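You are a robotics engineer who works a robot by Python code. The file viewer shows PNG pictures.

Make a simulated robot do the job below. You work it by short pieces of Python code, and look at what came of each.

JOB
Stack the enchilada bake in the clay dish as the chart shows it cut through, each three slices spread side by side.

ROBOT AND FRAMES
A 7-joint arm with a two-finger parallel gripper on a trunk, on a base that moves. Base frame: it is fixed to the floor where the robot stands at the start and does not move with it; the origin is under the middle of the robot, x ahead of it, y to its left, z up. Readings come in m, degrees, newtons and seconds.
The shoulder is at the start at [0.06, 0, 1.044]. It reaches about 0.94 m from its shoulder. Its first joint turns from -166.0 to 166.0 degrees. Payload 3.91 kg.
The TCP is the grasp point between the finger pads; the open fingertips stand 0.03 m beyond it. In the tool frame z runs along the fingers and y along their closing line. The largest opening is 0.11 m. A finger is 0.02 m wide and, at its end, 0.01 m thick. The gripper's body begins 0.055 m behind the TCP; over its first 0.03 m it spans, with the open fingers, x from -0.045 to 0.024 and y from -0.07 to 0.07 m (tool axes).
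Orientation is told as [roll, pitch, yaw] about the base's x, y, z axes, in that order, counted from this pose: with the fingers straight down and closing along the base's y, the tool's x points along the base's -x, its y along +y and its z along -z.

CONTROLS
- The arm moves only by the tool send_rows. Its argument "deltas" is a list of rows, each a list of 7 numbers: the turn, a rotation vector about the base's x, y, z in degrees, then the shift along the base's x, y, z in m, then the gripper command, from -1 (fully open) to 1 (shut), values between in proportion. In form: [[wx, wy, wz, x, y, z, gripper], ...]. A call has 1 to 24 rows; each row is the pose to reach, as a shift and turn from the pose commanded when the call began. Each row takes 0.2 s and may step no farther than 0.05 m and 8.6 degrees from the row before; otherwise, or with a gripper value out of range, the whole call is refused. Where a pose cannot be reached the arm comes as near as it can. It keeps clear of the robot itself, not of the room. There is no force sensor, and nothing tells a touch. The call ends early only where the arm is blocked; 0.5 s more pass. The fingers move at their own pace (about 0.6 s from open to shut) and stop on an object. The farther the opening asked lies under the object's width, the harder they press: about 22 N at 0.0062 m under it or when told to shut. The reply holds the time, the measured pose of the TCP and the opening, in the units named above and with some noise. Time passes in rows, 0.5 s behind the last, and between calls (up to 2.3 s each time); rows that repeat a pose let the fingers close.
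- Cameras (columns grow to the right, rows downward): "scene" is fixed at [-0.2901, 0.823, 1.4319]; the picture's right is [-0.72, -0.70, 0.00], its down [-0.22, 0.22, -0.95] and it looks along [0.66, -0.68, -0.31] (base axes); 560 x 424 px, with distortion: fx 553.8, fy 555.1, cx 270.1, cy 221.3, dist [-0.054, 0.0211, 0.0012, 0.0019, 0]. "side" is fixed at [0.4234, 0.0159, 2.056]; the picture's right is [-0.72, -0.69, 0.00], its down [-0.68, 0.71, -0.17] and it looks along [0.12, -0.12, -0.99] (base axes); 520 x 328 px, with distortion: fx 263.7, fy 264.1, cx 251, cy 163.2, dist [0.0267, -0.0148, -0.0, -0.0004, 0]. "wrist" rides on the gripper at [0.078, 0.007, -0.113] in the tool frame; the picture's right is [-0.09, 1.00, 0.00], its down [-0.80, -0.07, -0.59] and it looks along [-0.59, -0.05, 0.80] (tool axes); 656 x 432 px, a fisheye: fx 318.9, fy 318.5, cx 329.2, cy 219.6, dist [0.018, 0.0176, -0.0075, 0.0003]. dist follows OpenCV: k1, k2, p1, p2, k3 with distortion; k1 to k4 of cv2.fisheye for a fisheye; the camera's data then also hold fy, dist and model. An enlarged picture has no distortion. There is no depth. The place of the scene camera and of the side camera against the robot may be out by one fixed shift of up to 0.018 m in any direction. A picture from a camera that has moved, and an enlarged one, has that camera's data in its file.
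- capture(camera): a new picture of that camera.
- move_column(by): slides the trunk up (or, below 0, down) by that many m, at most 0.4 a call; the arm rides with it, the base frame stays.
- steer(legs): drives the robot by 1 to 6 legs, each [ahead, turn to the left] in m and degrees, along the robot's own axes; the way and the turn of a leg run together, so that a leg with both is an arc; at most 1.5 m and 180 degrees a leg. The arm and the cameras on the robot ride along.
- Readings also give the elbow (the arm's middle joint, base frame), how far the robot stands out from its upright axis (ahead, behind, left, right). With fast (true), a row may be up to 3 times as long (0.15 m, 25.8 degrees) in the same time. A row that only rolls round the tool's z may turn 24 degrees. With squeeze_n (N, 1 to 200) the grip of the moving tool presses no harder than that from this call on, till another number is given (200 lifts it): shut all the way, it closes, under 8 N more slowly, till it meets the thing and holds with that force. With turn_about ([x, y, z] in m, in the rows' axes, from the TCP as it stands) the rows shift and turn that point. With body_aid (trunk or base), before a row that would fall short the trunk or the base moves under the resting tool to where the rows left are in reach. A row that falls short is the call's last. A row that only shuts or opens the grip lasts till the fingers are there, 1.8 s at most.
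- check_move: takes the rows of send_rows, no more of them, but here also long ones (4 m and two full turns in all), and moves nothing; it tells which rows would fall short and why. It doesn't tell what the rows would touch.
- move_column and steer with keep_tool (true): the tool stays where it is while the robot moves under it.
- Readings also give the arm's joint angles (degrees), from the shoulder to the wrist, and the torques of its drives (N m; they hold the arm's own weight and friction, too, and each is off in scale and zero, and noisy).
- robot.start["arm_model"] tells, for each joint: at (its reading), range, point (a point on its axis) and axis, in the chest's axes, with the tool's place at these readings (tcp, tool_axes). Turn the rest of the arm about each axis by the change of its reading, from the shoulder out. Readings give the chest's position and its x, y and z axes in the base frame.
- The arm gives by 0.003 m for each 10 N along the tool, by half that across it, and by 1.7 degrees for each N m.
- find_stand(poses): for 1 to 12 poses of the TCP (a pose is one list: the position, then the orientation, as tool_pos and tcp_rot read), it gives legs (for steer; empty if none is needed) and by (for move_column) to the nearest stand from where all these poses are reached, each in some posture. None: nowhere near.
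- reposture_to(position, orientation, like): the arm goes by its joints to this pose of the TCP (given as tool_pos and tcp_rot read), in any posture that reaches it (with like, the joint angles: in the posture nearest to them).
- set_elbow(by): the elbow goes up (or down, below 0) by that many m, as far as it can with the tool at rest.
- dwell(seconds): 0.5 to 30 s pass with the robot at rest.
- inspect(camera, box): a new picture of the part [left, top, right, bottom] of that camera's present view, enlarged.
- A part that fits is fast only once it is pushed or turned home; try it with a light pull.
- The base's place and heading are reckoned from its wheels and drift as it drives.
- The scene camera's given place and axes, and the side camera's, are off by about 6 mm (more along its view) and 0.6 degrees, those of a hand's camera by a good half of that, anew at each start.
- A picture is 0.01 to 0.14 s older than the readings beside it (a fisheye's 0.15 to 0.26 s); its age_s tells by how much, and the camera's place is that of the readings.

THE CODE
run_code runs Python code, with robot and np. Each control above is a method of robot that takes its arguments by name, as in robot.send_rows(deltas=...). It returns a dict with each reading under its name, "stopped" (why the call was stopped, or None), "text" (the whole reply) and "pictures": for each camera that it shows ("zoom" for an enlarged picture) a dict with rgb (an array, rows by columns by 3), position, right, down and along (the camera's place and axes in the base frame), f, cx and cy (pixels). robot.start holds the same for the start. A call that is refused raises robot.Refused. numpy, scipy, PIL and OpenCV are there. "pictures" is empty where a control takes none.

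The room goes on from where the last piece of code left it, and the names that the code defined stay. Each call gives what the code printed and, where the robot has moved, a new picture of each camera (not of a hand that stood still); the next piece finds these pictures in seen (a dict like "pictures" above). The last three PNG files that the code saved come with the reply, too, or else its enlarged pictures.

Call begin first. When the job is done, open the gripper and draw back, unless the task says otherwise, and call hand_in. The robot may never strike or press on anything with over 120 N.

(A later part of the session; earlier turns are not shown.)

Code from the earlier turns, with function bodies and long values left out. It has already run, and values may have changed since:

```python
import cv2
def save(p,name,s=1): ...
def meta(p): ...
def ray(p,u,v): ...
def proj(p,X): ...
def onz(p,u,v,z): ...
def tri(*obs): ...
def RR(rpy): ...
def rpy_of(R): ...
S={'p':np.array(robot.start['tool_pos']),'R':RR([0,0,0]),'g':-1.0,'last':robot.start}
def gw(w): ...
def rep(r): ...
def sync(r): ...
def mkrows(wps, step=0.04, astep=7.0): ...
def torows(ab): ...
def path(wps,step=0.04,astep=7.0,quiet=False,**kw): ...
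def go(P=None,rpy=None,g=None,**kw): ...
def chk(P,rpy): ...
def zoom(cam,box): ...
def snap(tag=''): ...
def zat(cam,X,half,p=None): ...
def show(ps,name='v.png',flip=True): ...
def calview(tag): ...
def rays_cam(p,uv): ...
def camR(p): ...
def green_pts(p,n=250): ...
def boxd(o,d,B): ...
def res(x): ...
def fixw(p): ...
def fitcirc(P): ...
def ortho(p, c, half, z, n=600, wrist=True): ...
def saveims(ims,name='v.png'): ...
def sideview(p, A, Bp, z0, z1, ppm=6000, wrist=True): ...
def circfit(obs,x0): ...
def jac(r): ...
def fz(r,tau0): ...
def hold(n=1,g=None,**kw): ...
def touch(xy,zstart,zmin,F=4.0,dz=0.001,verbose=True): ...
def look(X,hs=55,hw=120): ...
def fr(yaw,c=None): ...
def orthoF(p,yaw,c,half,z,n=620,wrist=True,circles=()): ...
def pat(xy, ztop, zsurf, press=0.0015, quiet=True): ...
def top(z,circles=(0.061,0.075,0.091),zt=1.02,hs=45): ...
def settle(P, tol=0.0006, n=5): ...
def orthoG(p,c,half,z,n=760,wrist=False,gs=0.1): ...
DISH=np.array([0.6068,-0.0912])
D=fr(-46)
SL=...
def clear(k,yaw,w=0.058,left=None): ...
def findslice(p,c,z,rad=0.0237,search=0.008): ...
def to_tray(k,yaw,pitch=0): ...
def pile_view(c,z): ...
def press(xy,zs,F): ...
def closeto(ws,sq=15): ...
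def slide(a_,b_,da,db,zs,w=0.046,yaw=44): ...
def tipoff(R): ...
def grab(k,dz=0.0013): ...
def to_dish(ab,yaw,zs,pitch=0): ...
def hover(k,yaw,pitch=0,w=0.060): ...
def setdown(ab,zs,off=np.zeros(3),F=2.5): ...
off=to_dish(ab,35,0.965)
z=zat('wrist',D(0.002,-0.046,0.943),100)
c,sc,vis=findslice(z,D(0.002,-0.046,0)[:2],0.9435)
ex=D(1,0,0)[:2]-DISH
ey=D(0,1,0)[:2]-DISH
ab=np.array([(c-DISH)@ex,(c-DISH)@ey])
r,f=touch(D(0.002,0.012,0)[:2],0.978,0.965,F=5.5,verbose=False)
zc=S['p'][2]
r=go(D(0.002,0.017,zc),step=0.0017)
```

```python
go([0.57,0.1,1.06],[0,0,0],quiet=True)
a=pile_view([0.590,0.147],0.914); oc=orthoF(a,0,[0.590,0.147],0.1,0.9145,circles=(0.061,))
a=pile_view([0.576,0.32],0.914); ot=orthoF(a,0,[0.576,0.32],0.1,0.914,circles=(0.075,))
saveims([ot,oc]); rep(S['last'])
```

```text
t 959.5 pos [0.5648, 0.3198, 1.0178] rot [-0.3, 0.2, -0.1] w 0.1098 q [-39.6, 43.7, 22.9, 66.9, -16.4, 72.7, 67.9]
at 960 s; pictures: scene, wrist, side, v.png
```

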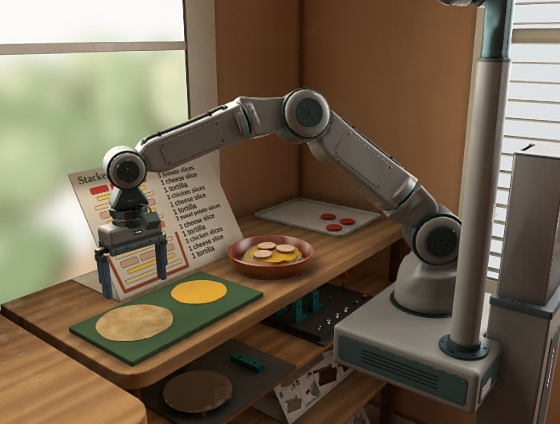

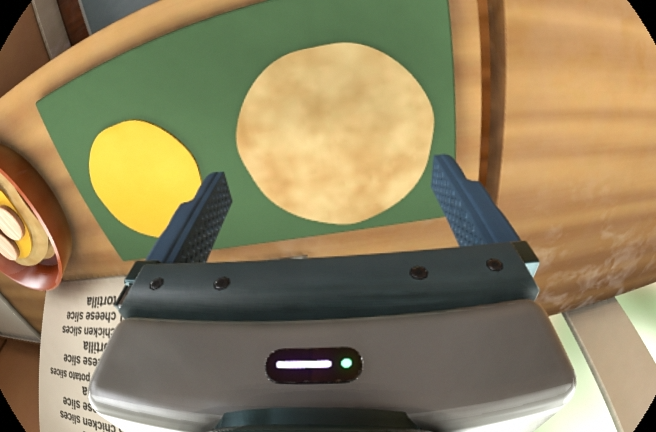

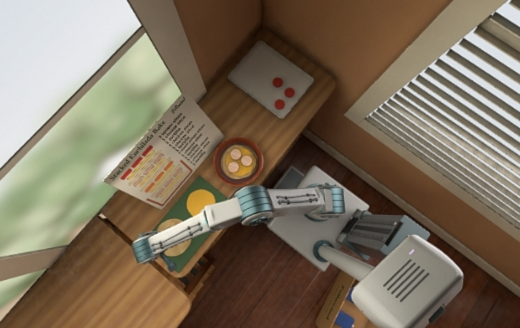

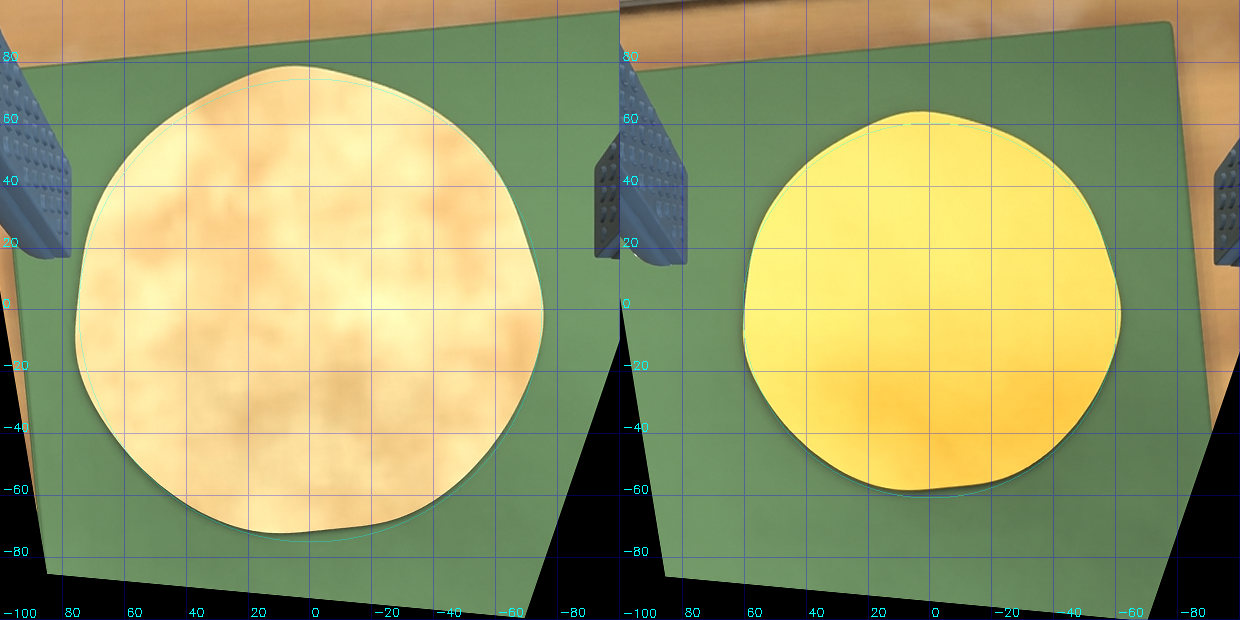

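```python
go([0.579,0.287,0.99],g=gw(0.048),quiet=True,squeeze_n=15)
press([0.579,0.287],0.944,5)
closeto((0.043,0.038,0.032))
_=look([0.577,0.30,0.925],hs=55,hw=130)
```

```text
pressed [0.5793, 0.2863, 0.9438] [-0.1, 0.0, -0.1] f 5.2
[0.5795, 0.2861, 0.9438] 0.0422 f 4.4
[0.5795, 0.286, 0.9438] 0.0377 f 4.8
[0.5794, 0.2862, 0.9438] 0.0316 f 4.5
at 971 s; pictures: scene, wrist, side, v.png
```

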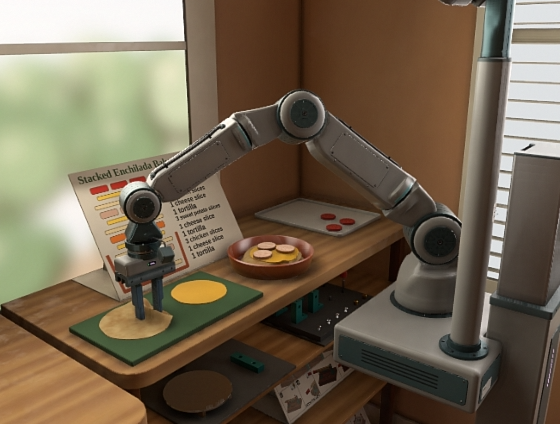

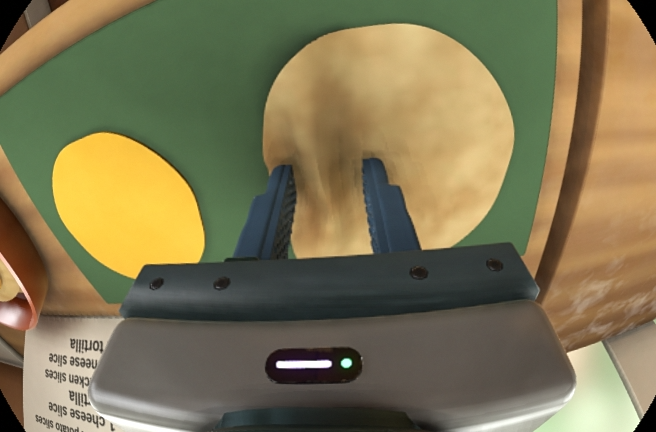

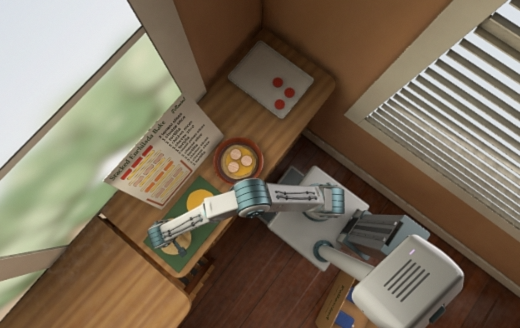

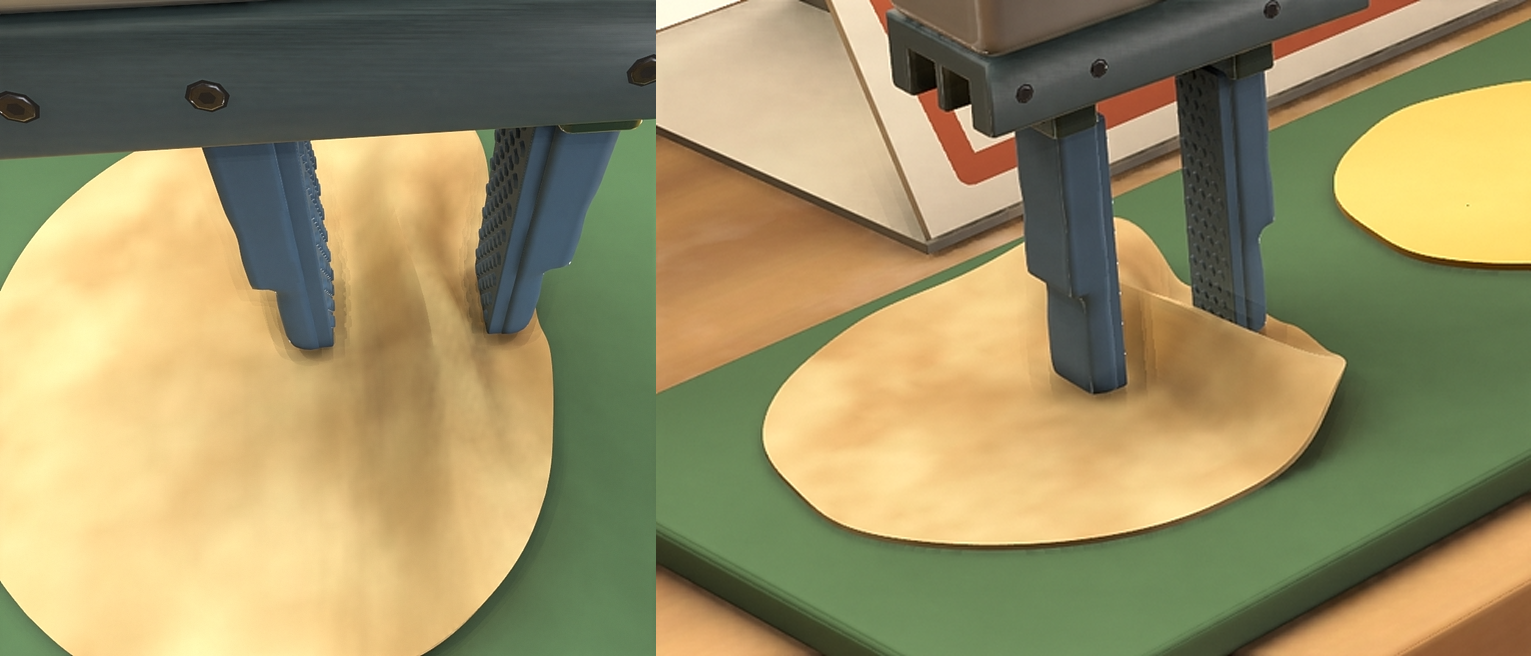

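```python
closeto((0.025,0.018,0.012,0.007))
go(S['p']+[0,0,0.0015],quiet=True)
r=hold(3,gw(0.002),squeeze_n=5); print(r['tool_pos'],r['grip_width'])
r=go([0.579,0.295,0.975],step=0.006)
b0=zat('scene',[0.577,0.30,0.935],55)
path([([0.579,0.315,1.02],None,None,0.012),([0.579,0.315,1.09],None,None,0.015),(D(0.001,0.05,1.09),RR([0,0,-46]),None,0.025),(D(0.001,0.048,1.065),RR([10,0,-46]),None,0.008)])
robot.dwell(seconds=1.0)
_=look([*DISH,0.98],hs=60,hw=130); saveims([b0['rgb']],'v0.png')
```

```text
[0.5793, 0.2862, 0.9438] 0.0252 f 4.4
[0.5793, 0.2862, 0.9438] 0.0183 f 4.3
[0.5793, 0.2862, 0.9438] 0.0116 f 4.6
[0.5787, 0.2872, 0.9438] 0.0066 f 4.2
[0.5784, 0.2868, 0.9439] 0.0037
t 976.8 pos [0.5772, 0.2951, 0.9753] rot [-0.1, 0.0, -0.1] w 0.0037 q [-36.3, 43.7, 23.0, 74.7, -17.4, 65.2, 67.1]  
t 983.9 pos [0.6411, -0.0602, 1.0642] rot [10.0, -0.1, -46.1] w 0.0037 q [-3.4, 7.0, 9.4, 114.6, 4.0, 49.5, 62.3]
at 987 s; pictures: scene, wrist, side, v.png, v0.png
```

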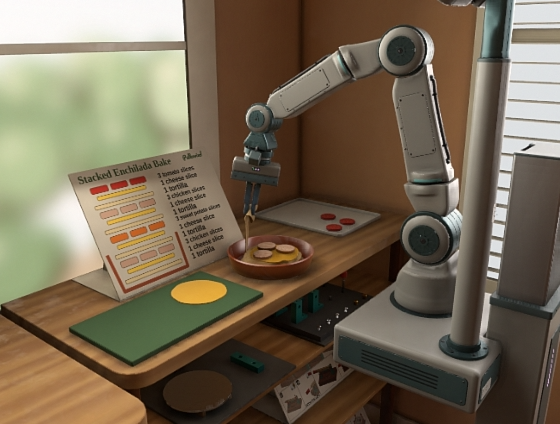

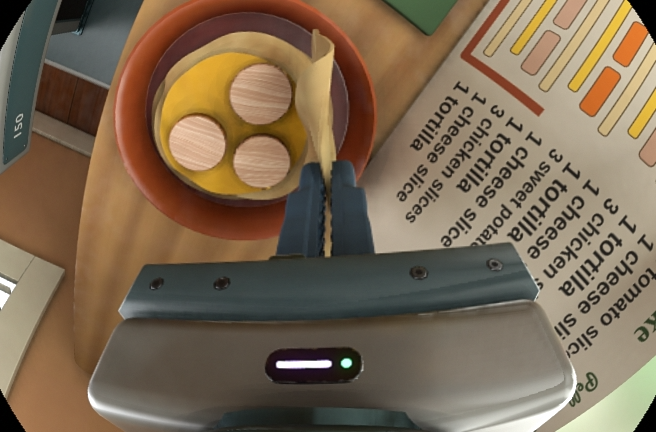

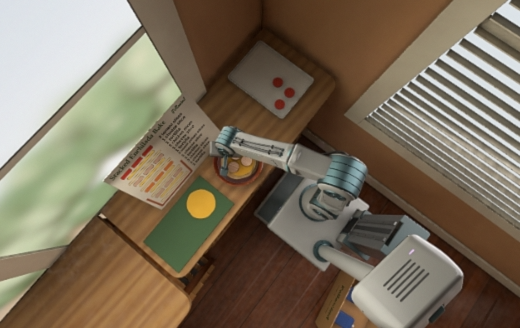

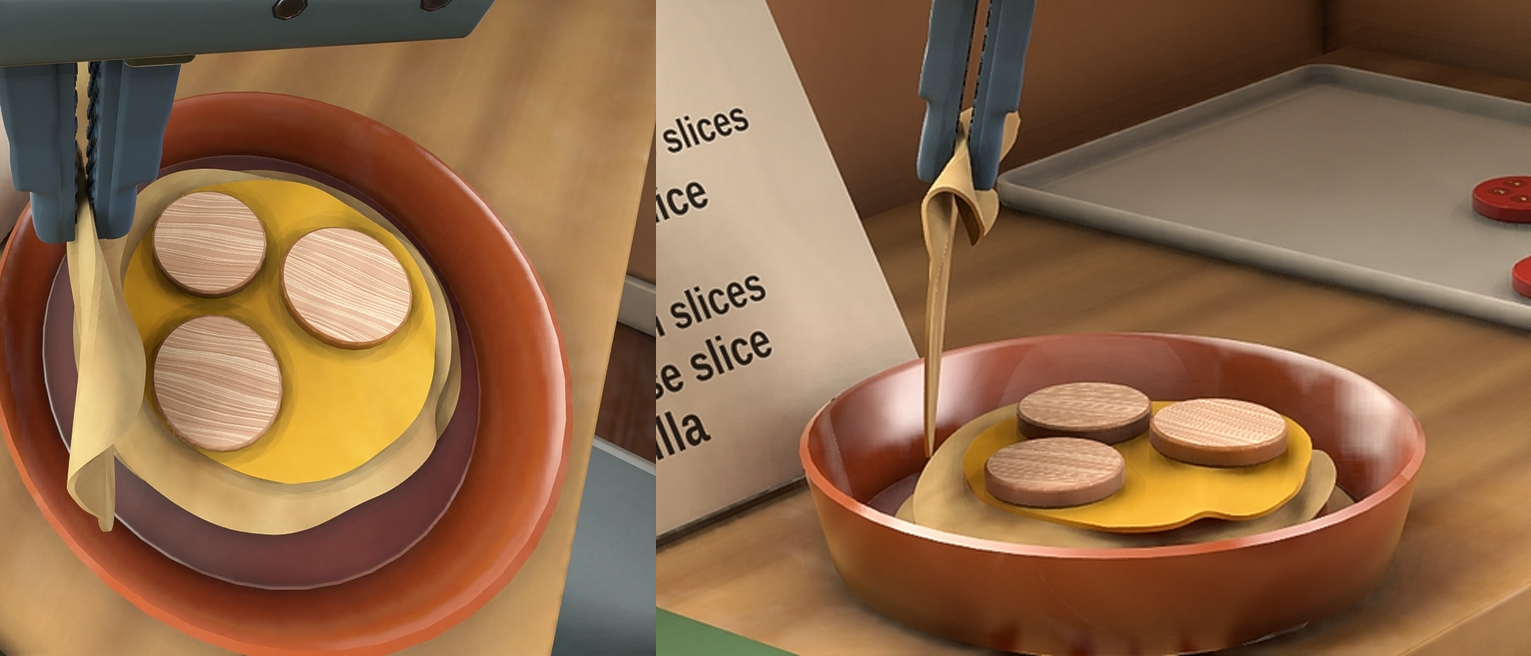

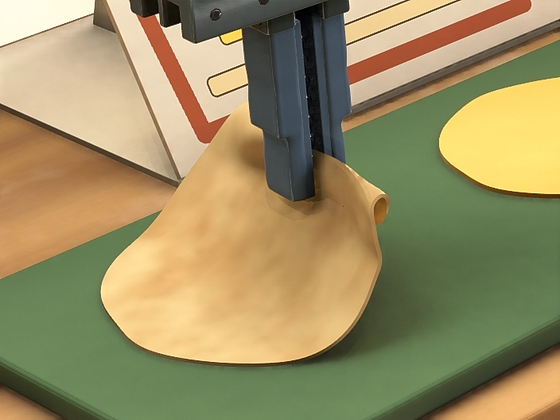

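```python
def tipw(a_,b_,z_,roll):
    R=RR([roll,0,-46]); return (D(a_,b_,z_)-0.03*R[:,2],R,None,0.005)
path([tipw(0.001,0.058,1.034,10),tipw(0.001,0.058,1.017,10),tipw(0.001,0.038,1.011,10),tipw(0.001,0.018,1.001,10)])
robot.dwell(seconds=0.5); b0=zat('scene',[*DISH,0.965],55)
path([tipw(0.001,0.0,0.986,7),tipw(0.001,-0.013,0.972,3),tipw(0.001,-0.024,0.962,0)])
robot.dwell(seconds=0.5)
a=zat('wrist',[*DISH,0.94],150); b=zat('scene',[*DISH,0.95],45)
saveims([orthoF(a,-46,DISH,0.11,0.935,circles=(0.075,)),cv2.resize(b['rgb'],None,fx=1.47,fy=1.47,interpolation=cv2.INTER_CUBIC)]); saveims([b0['rgb']],'v0.png')
```

```text
t 990.5 pos [0.6157, -0.0836, 1.0306] rot [10.0, -0.1, -46.1] w 0.0037 q [-1.8, 5.2, 8.5, 123.1, 5.6, 43.0, 58.5]  
t 994.0 pos [0.5878, -0.1102, 0.9916] rot [0.3, -0.1, -46.0] w 0.0037 q [-2.9, 8.3, 7.4, 126.2, -1.4, 45.3, 63.3]
at 995 s; pictures: scene, wrist, side, v.png, v0.png
```

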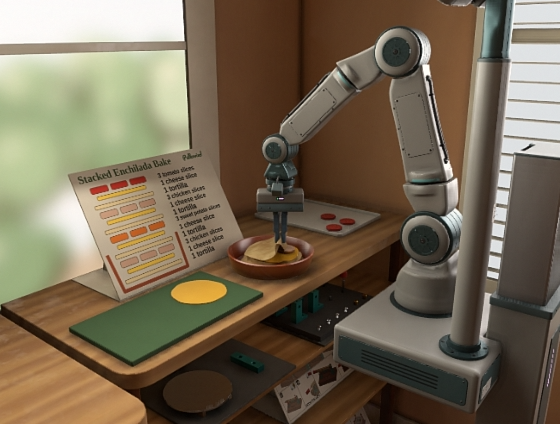

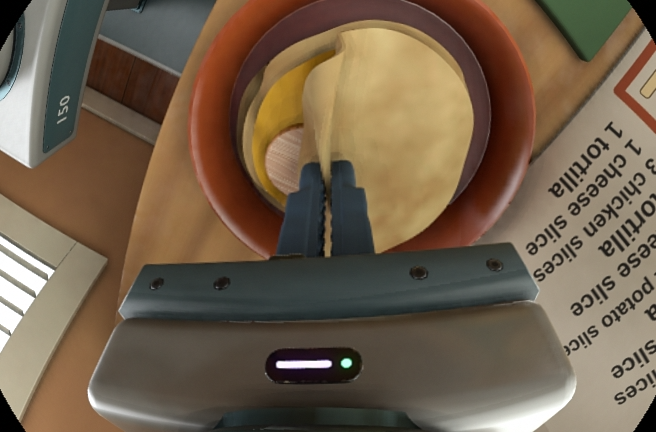

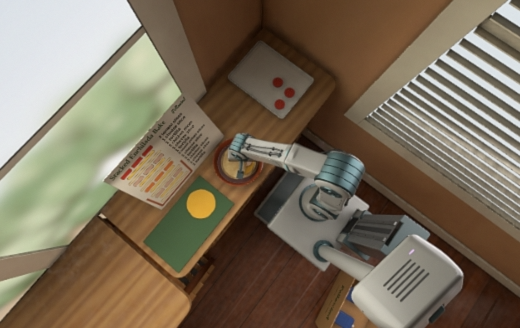

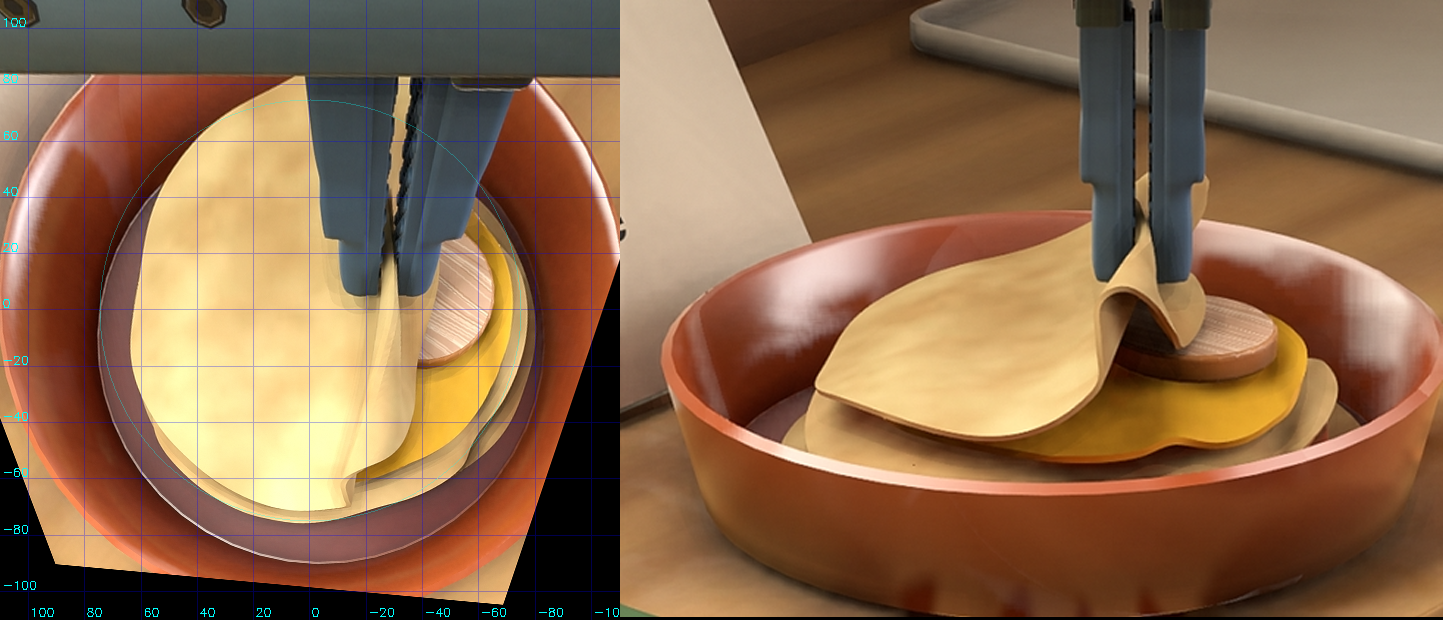

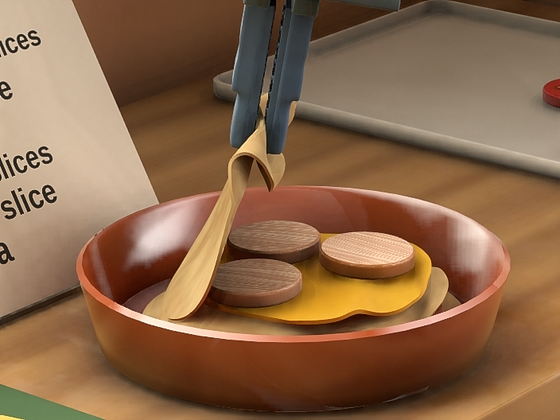

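```python
path([(D(0,-0.023,0.985),None,None,0.003),(D(0,-0.018,0.978),None,None,0.003)])
r,f=touch(D(0,-0.017,0)[:2],0.977,0.966,F=3)
a,b=look(D(0,0,0.95))
```

```text
t 996.1 pos [0.5924, -0.1048, 0.9787] rot [0.3, -0.1, -46.0] w 0.0037 q [-3.5, 10.3, 7.5, 126.2, -1.9, 43.2, 64.3]  
cmd 0.9760 [0.5938, -0.1034, 0.9753] f 1.0
cmd 0.9750 [0.5938, -0.103, 0.9752] f 2.4
cmd 0.9740 [0.5926, -0.1031, 0.9737] f 2.1
cmd 0.9730 [0.5949, -0.1035, 0.972] f 2.8
cmd 0.9720 [0.595, -0.103, 0.973] f 4.4
at 1000 s; pictures: scene, wrist, side, v.png
```

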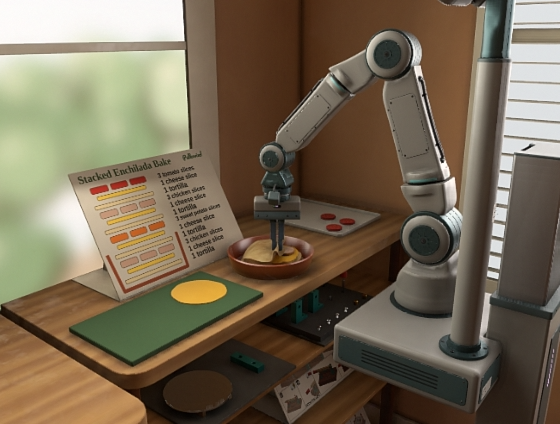

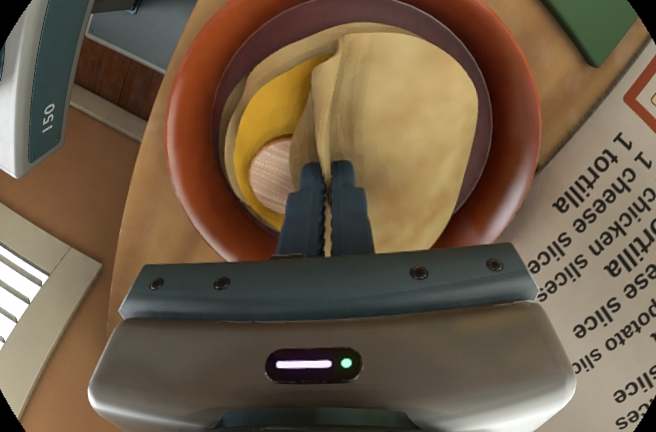

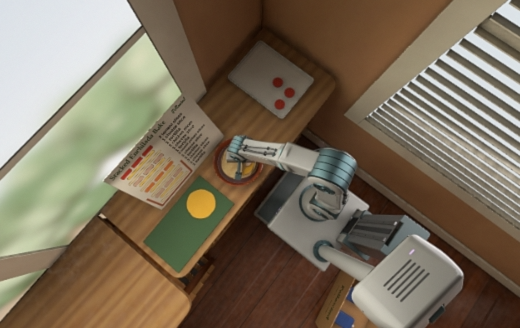

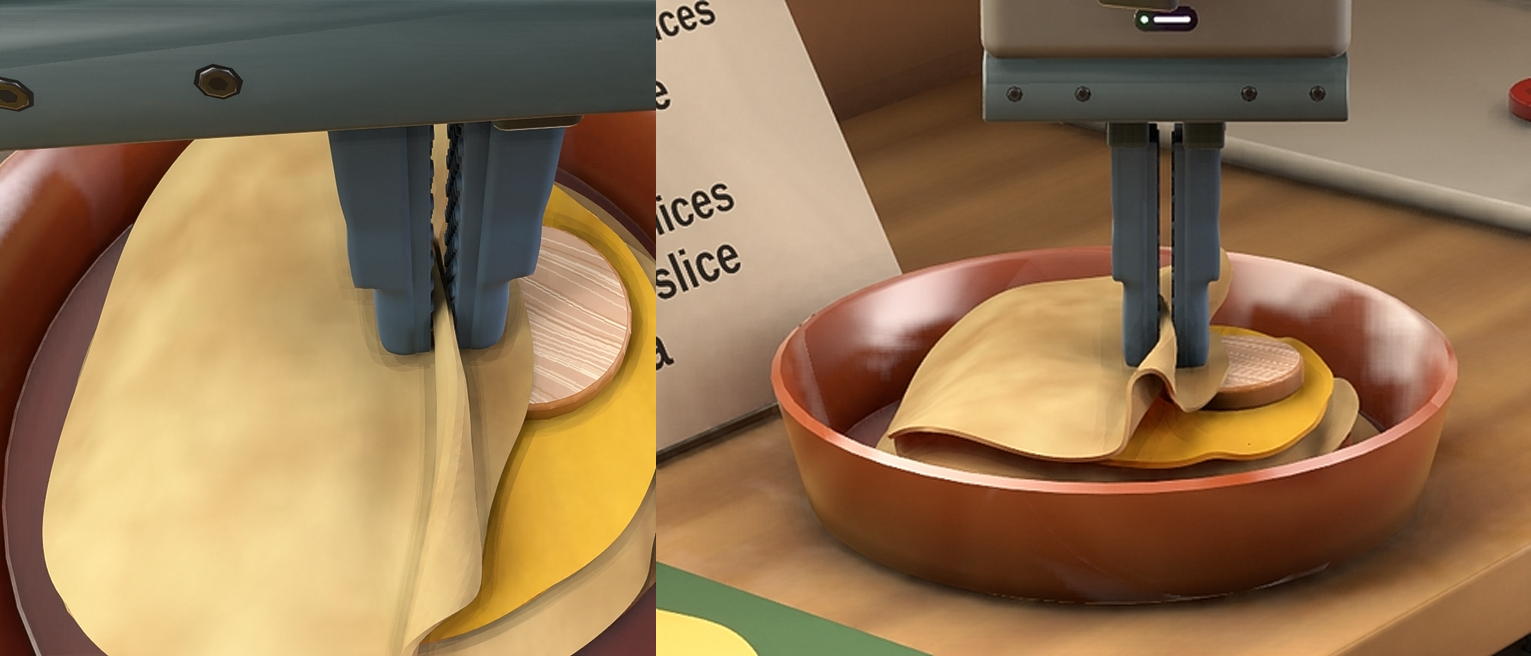

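```python
zc=S['p'][2]+0.0007
path([(D(0,-0.017-0.0024*i,zc),RR([-0.5,0,-46]),gw(0.004+0.005*i)) for i in range(1,7) for _ in (0,1)],squeeze_n=15)
print(fz(S['last'],S['tau0']))
a,b=look(D(0,0,0.95))
```

```text
t 1003.0 pos [0.5829, -0.1121, 0.9738] rot [-0.4, -0.2, -46.0] w 0.0334 q [-3.3, 9.7, 7.1, 128.1, -2.3, 42.6, 64.1]  
5.207216593086524
at 1003 s; pictures: scene, wrist, side, v.png
```

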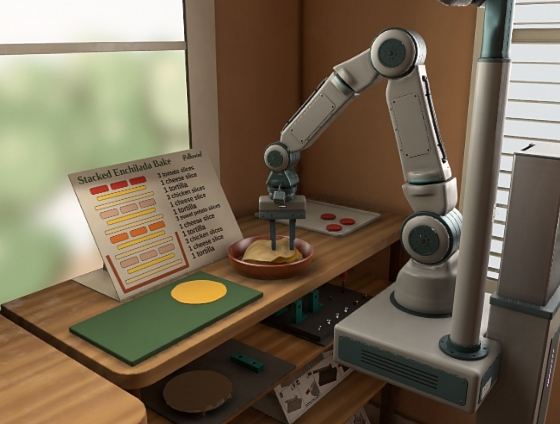

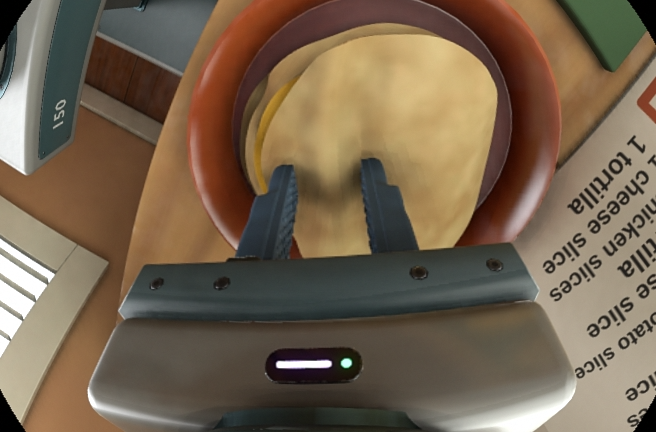

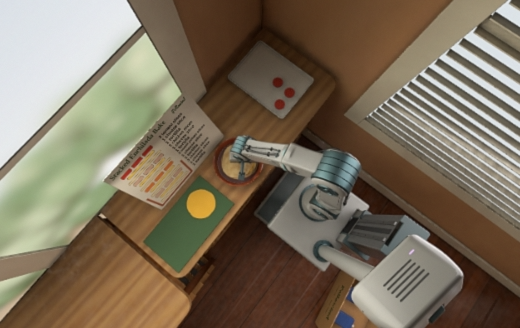

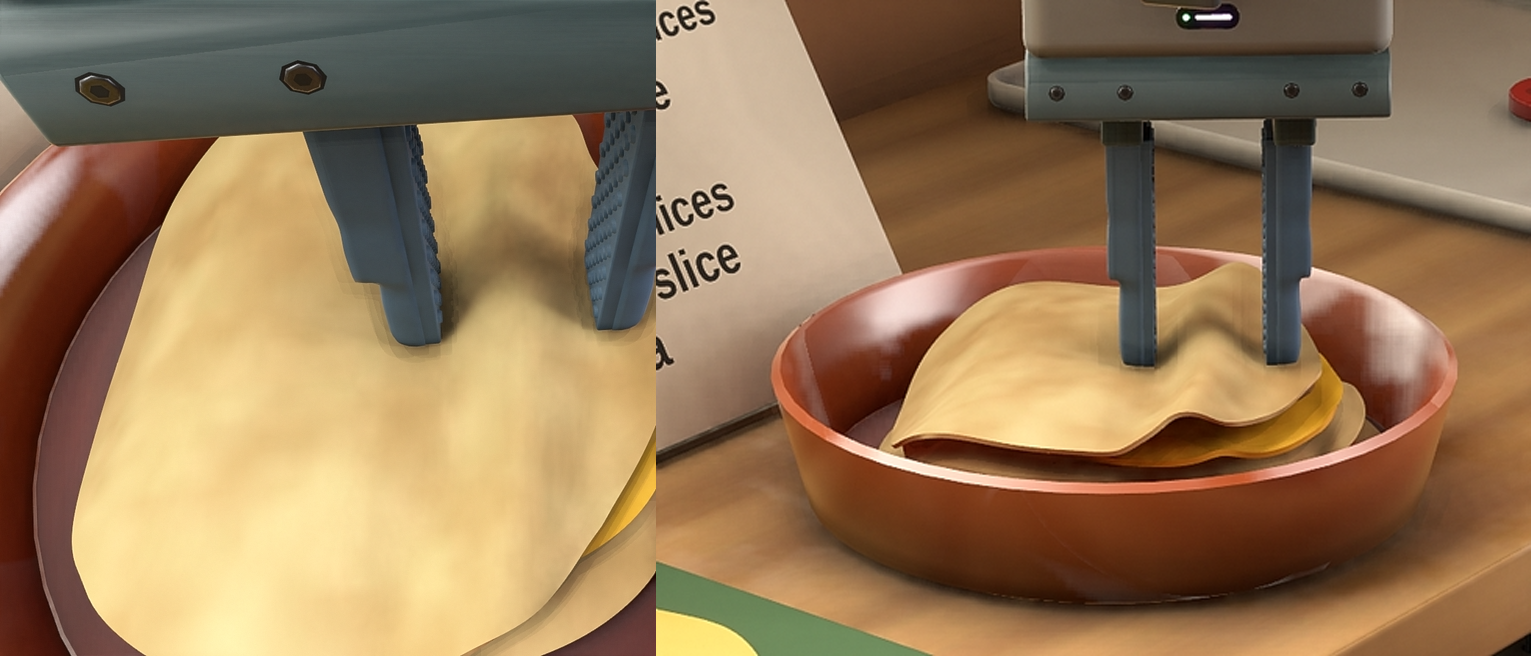

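```python
go(D(0,-0.0314,1.008),[0,0,-46],step=0.008,quiet=True)
a,b=top(0.94,circles=(0.075,),zt=1.04)
```

```text
at 1006 s; pictures: scene, wrist, side, v.png
```

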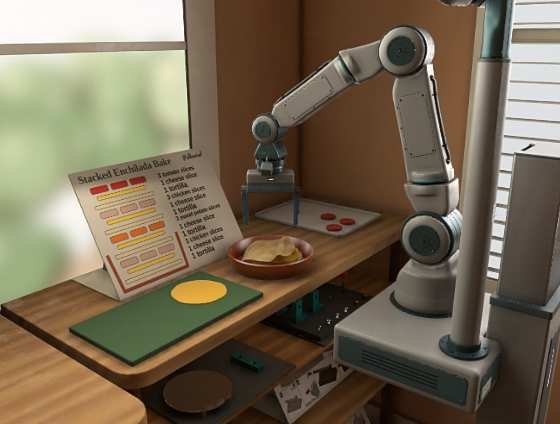

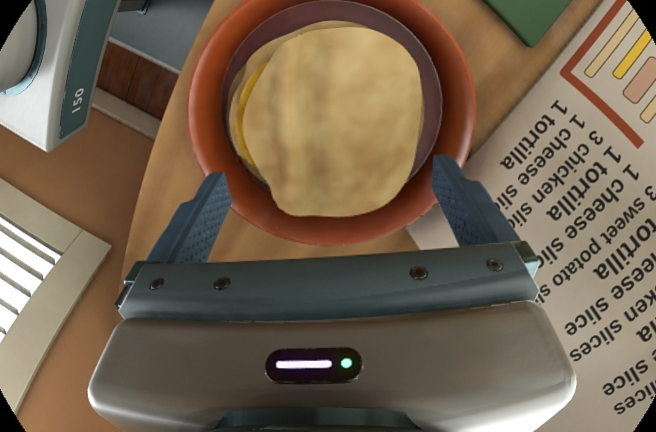

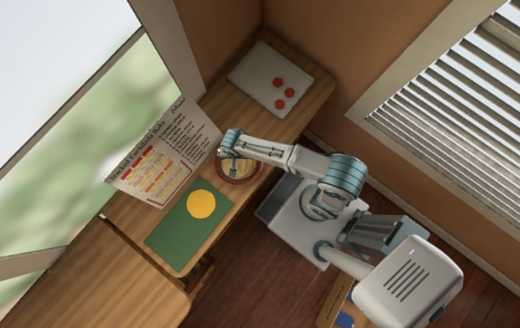

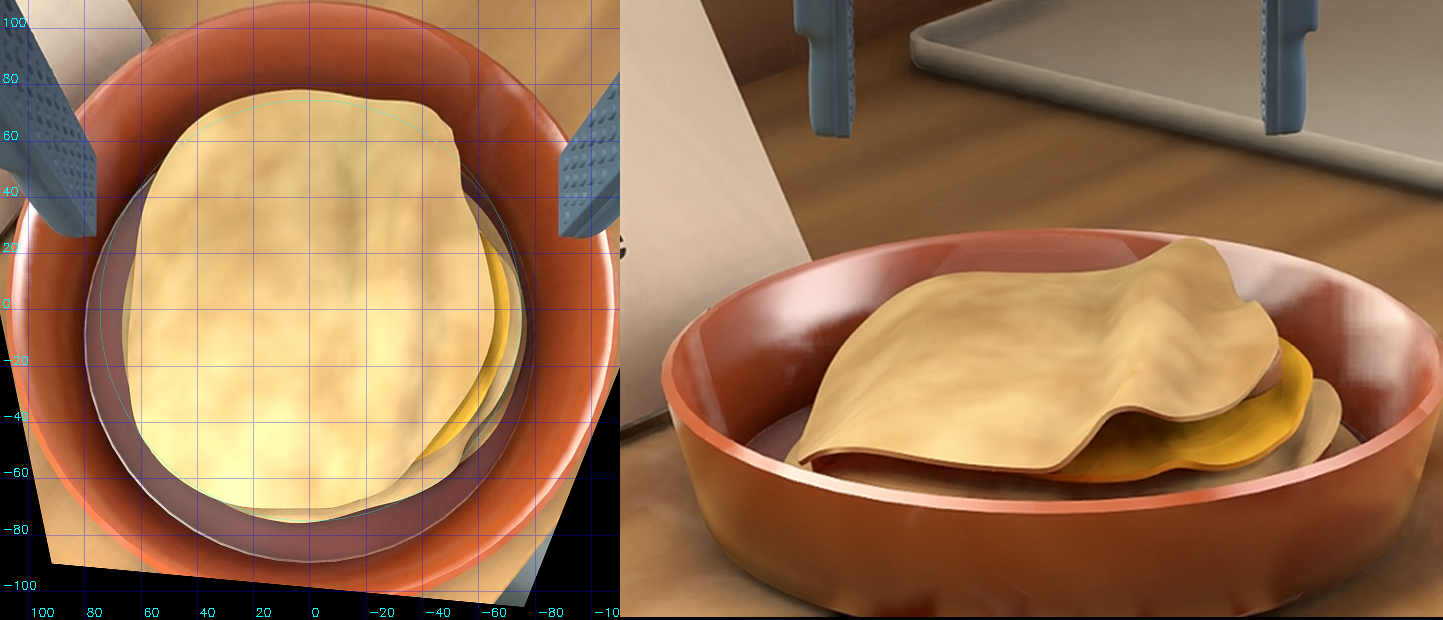

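```python
go(D(0.002,-0.033,1.02),[0,0,44],g=gw(0.016),quiet=True,astep=8,squeeze_n=15)
go(D(0.002,-0.033,1.005),quiet=True)
r=robot.dwell(seconds=0.5); S['tau0']=np.array(r['joint torques'])
print(pat(D(0.002,-0.034,0)[:2],1.005,0.9735,press=0.001))
print(pat(D(0.034,-0.032,0)[:2],1.005,0.9735,press=0.001))
go(D(0.02,-0.02,1.03),quiet=True)
a,b=top(0.94,circles=(0.075,),zt=1.04)
```

```text
(0.9735, 4.8)
(0.9739, 1.4)
at 1021 s; pictures: scene, wrist, side, v.png
```

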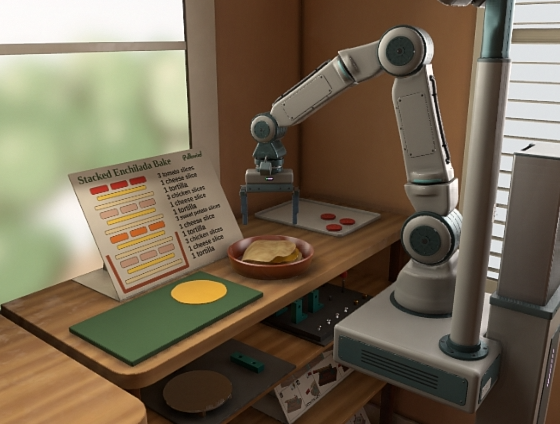

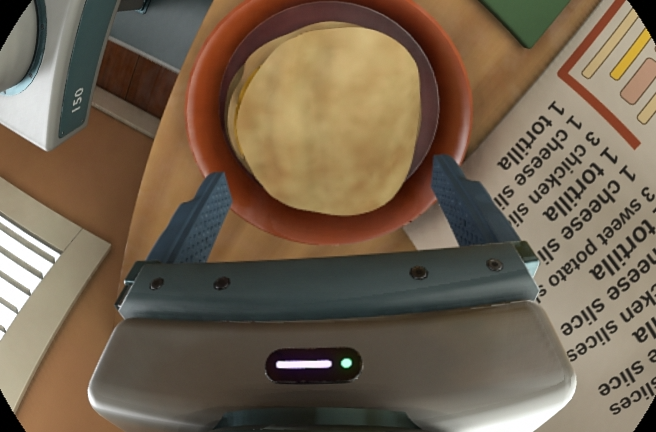

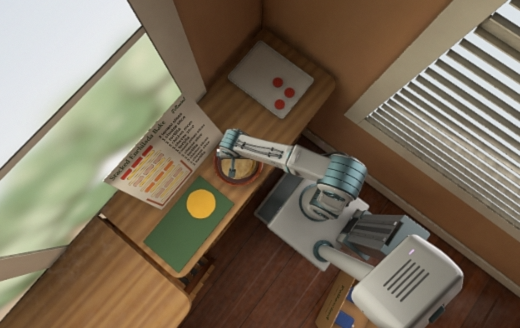

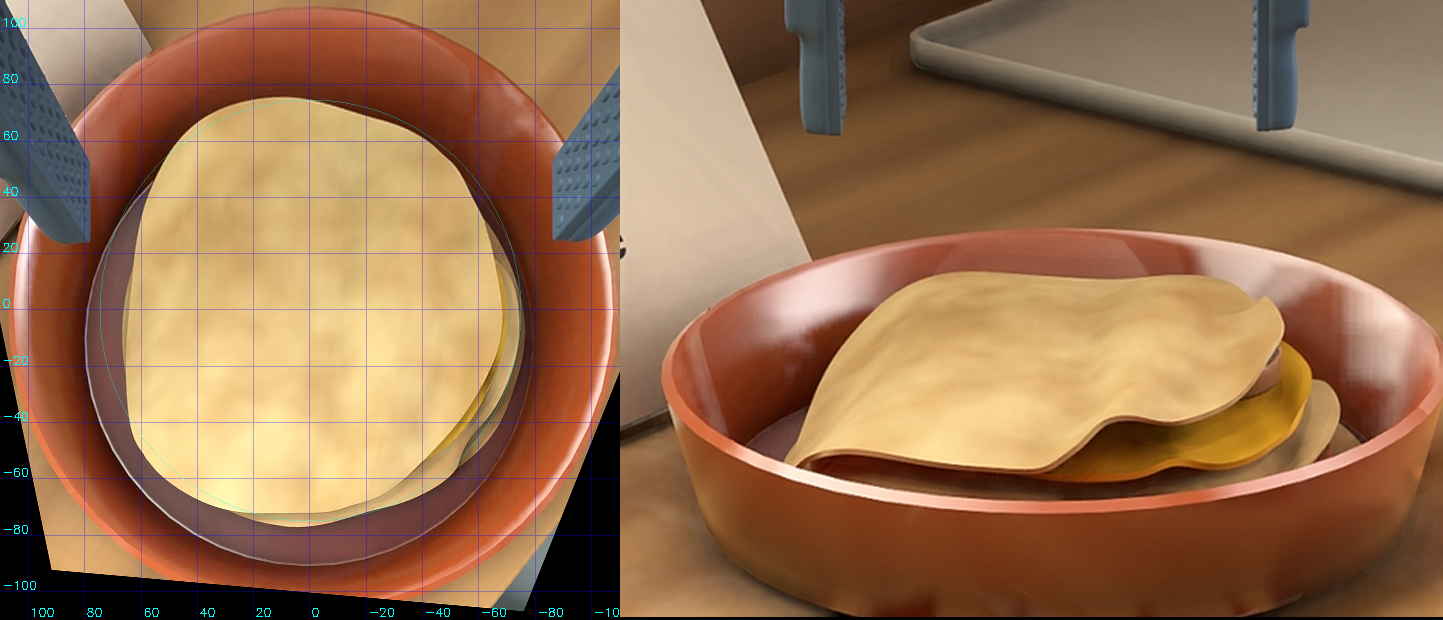

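```python
go(D(-0.024,-0.029,1.02),[0,0,44],g=gw(0.016),quiet=True,astep=8,squeeze_n=15)
go(D(-0.024,-0.029,1.005),quiet=True)
r=robot.dwell(seconds=0.5); S['tau0']=np.array(r['joint torques'])
print(pat(D(-0.024,-0.029,0)[:2],1.005,0.9735,press=0.0005))
go(D(0.0,-0.02,1.04),quiet=True)
b0=zat('scene',[*DISH,0.955],45)
go([0.593,0.131,1.04],[0,0,0],g=gw(0.062),quiet=True,astep=8,squeeze_n=20)
go([0.593,0.131,0.985],quiet=True); robot.dwell(seconds=0.5)
a=zat('wrist',[0.593,0.1465,0.9145],130)
saveims([orthoF(a,0,(0.593,0.1465),0.1,0.9145,circles=(0.061,)),cv2.resize(b0['rgb'],None,fx=1.47,fy=1.47,interpolation=cv2.INTER_CUBIC)])
```

```text
(0.9738, 3.0)
at 1032 s; pictures: scene, wrist, side, v.png
```

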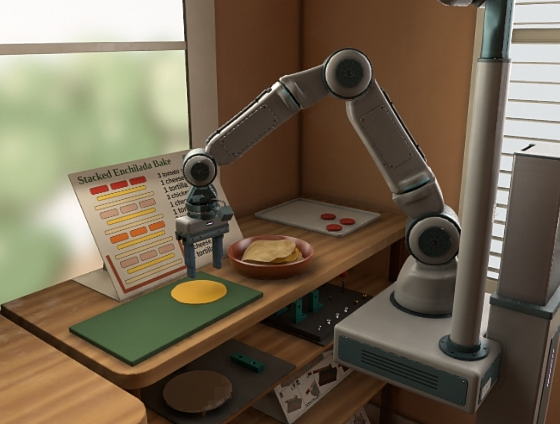

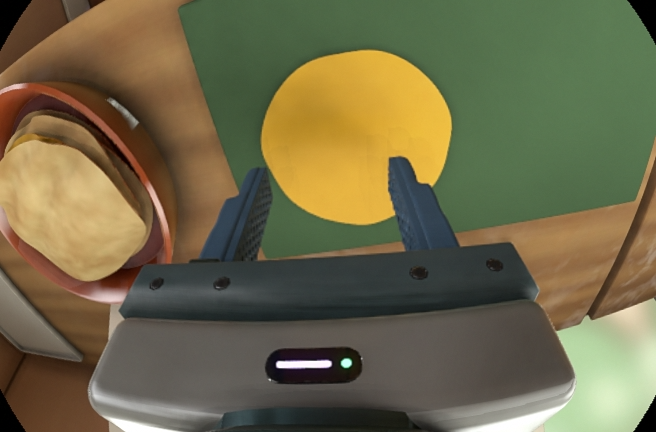

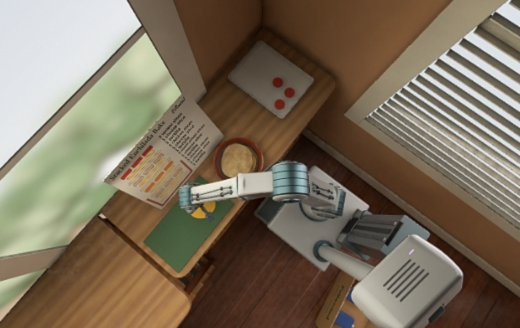

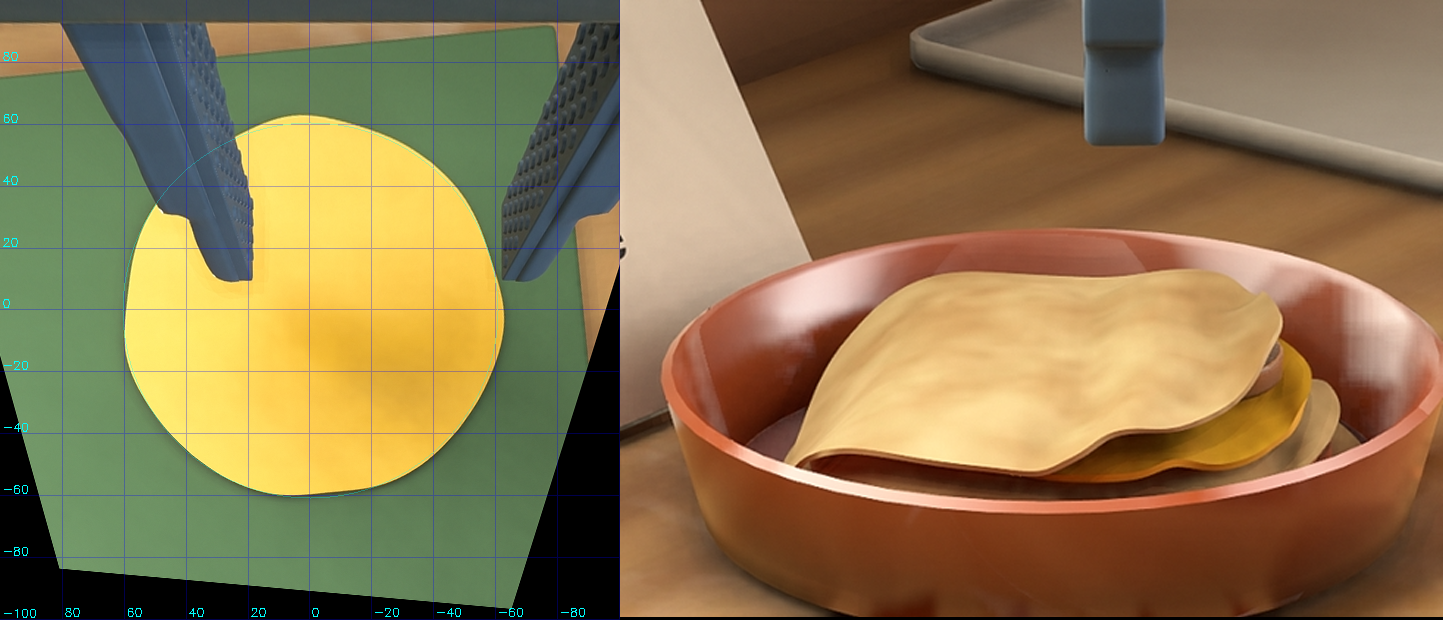

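```python
press([0.593,0.131],0.9445,11)
closeto((0.057,0.052,0.047),sq=20)
a,b=look([0.593,0.135,0.92])
```

```text
pressed [0.5928, 0.1311, 0.9443] [0.0, -0.2, 0.1] f 12.3
[0.5932, 0.1296, 0.9444] 0.0574 f 10.4
[0.593, 0.1302, 0.9442] 0.0525 f 10.1
[0.5933, 0.1309, 0.9449] 0.046 f 11.4
at 1043 s; pictures: scene, wrist, side, v.png
```

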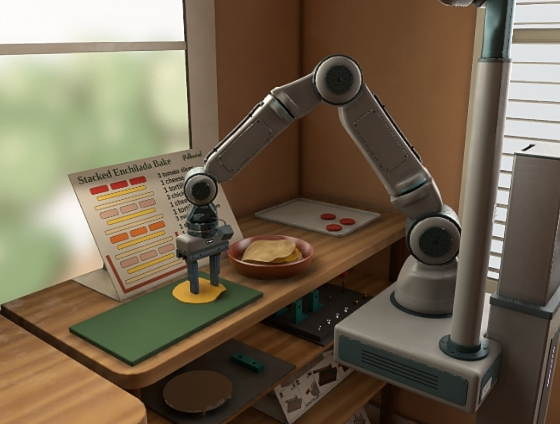

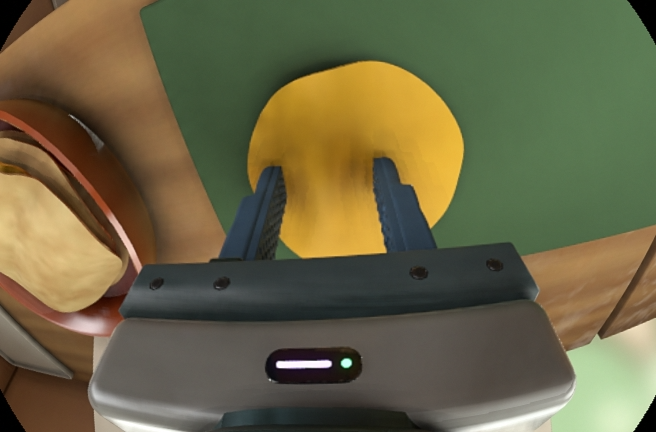

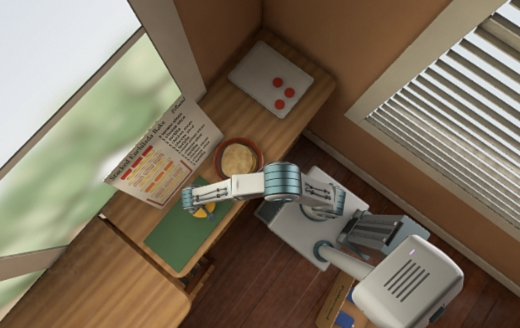

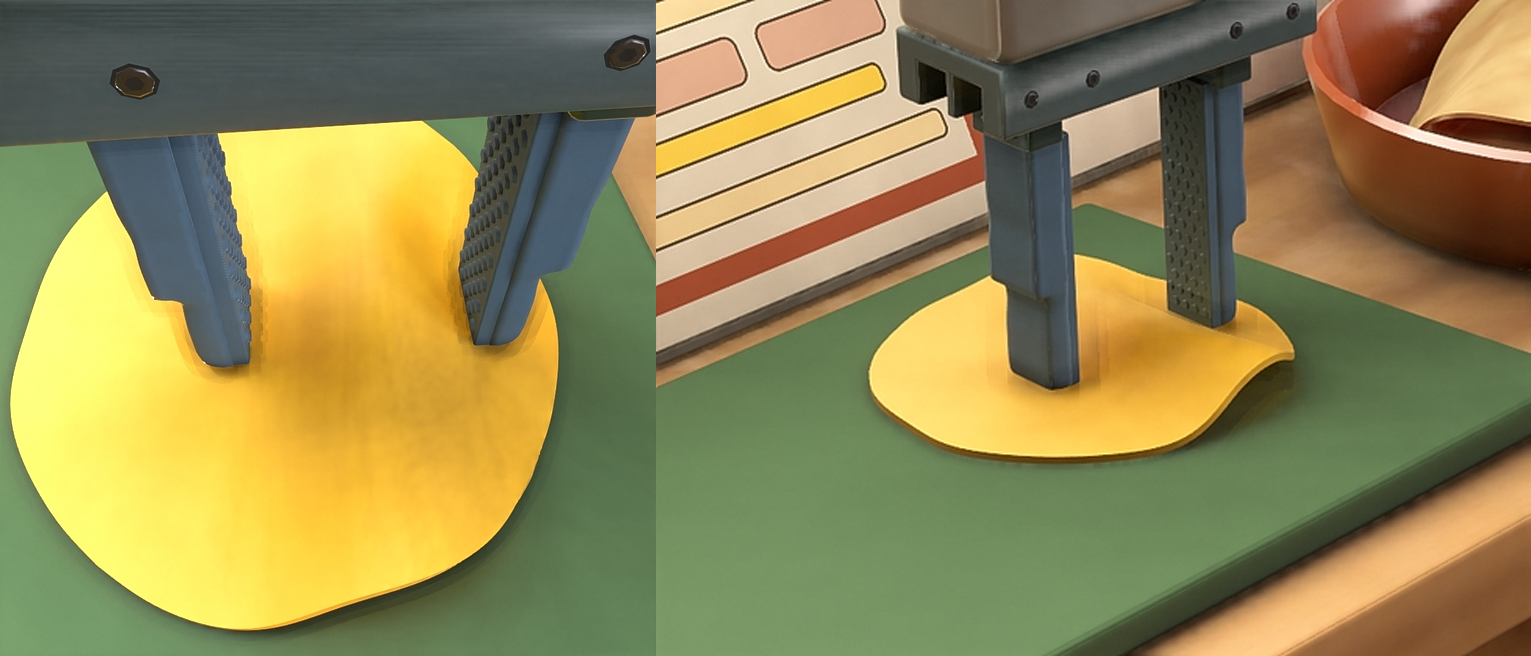

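```python
closeto((0.041,),sq=20)
go(S['p']+[0,0,0.0013],quiet=True)
closeto((0.034,0.027,0.020,0.013,0.008),sq=20)
a,b=look([0.593,0.135,0.925])
```

```text
[0.5934, 0.1304, 0.9449] 0.041 f 11.4
[0.5934, 0.1302, 0.9443] 0.0343 f 7.6
[0.5932, 0.1305, 0.9443] 0.0265 f 9.5
[0.5921, 0.1306, 0.9448] 0.0203 f 8.3
[0.5922, 0.1306, 0.9448] 0.0126 f 8.1
[0.592, 0.1305, 0.9448] 0.0086 f 10.1
at 1051 s; pictures: scene, wrist, side, v.png
```

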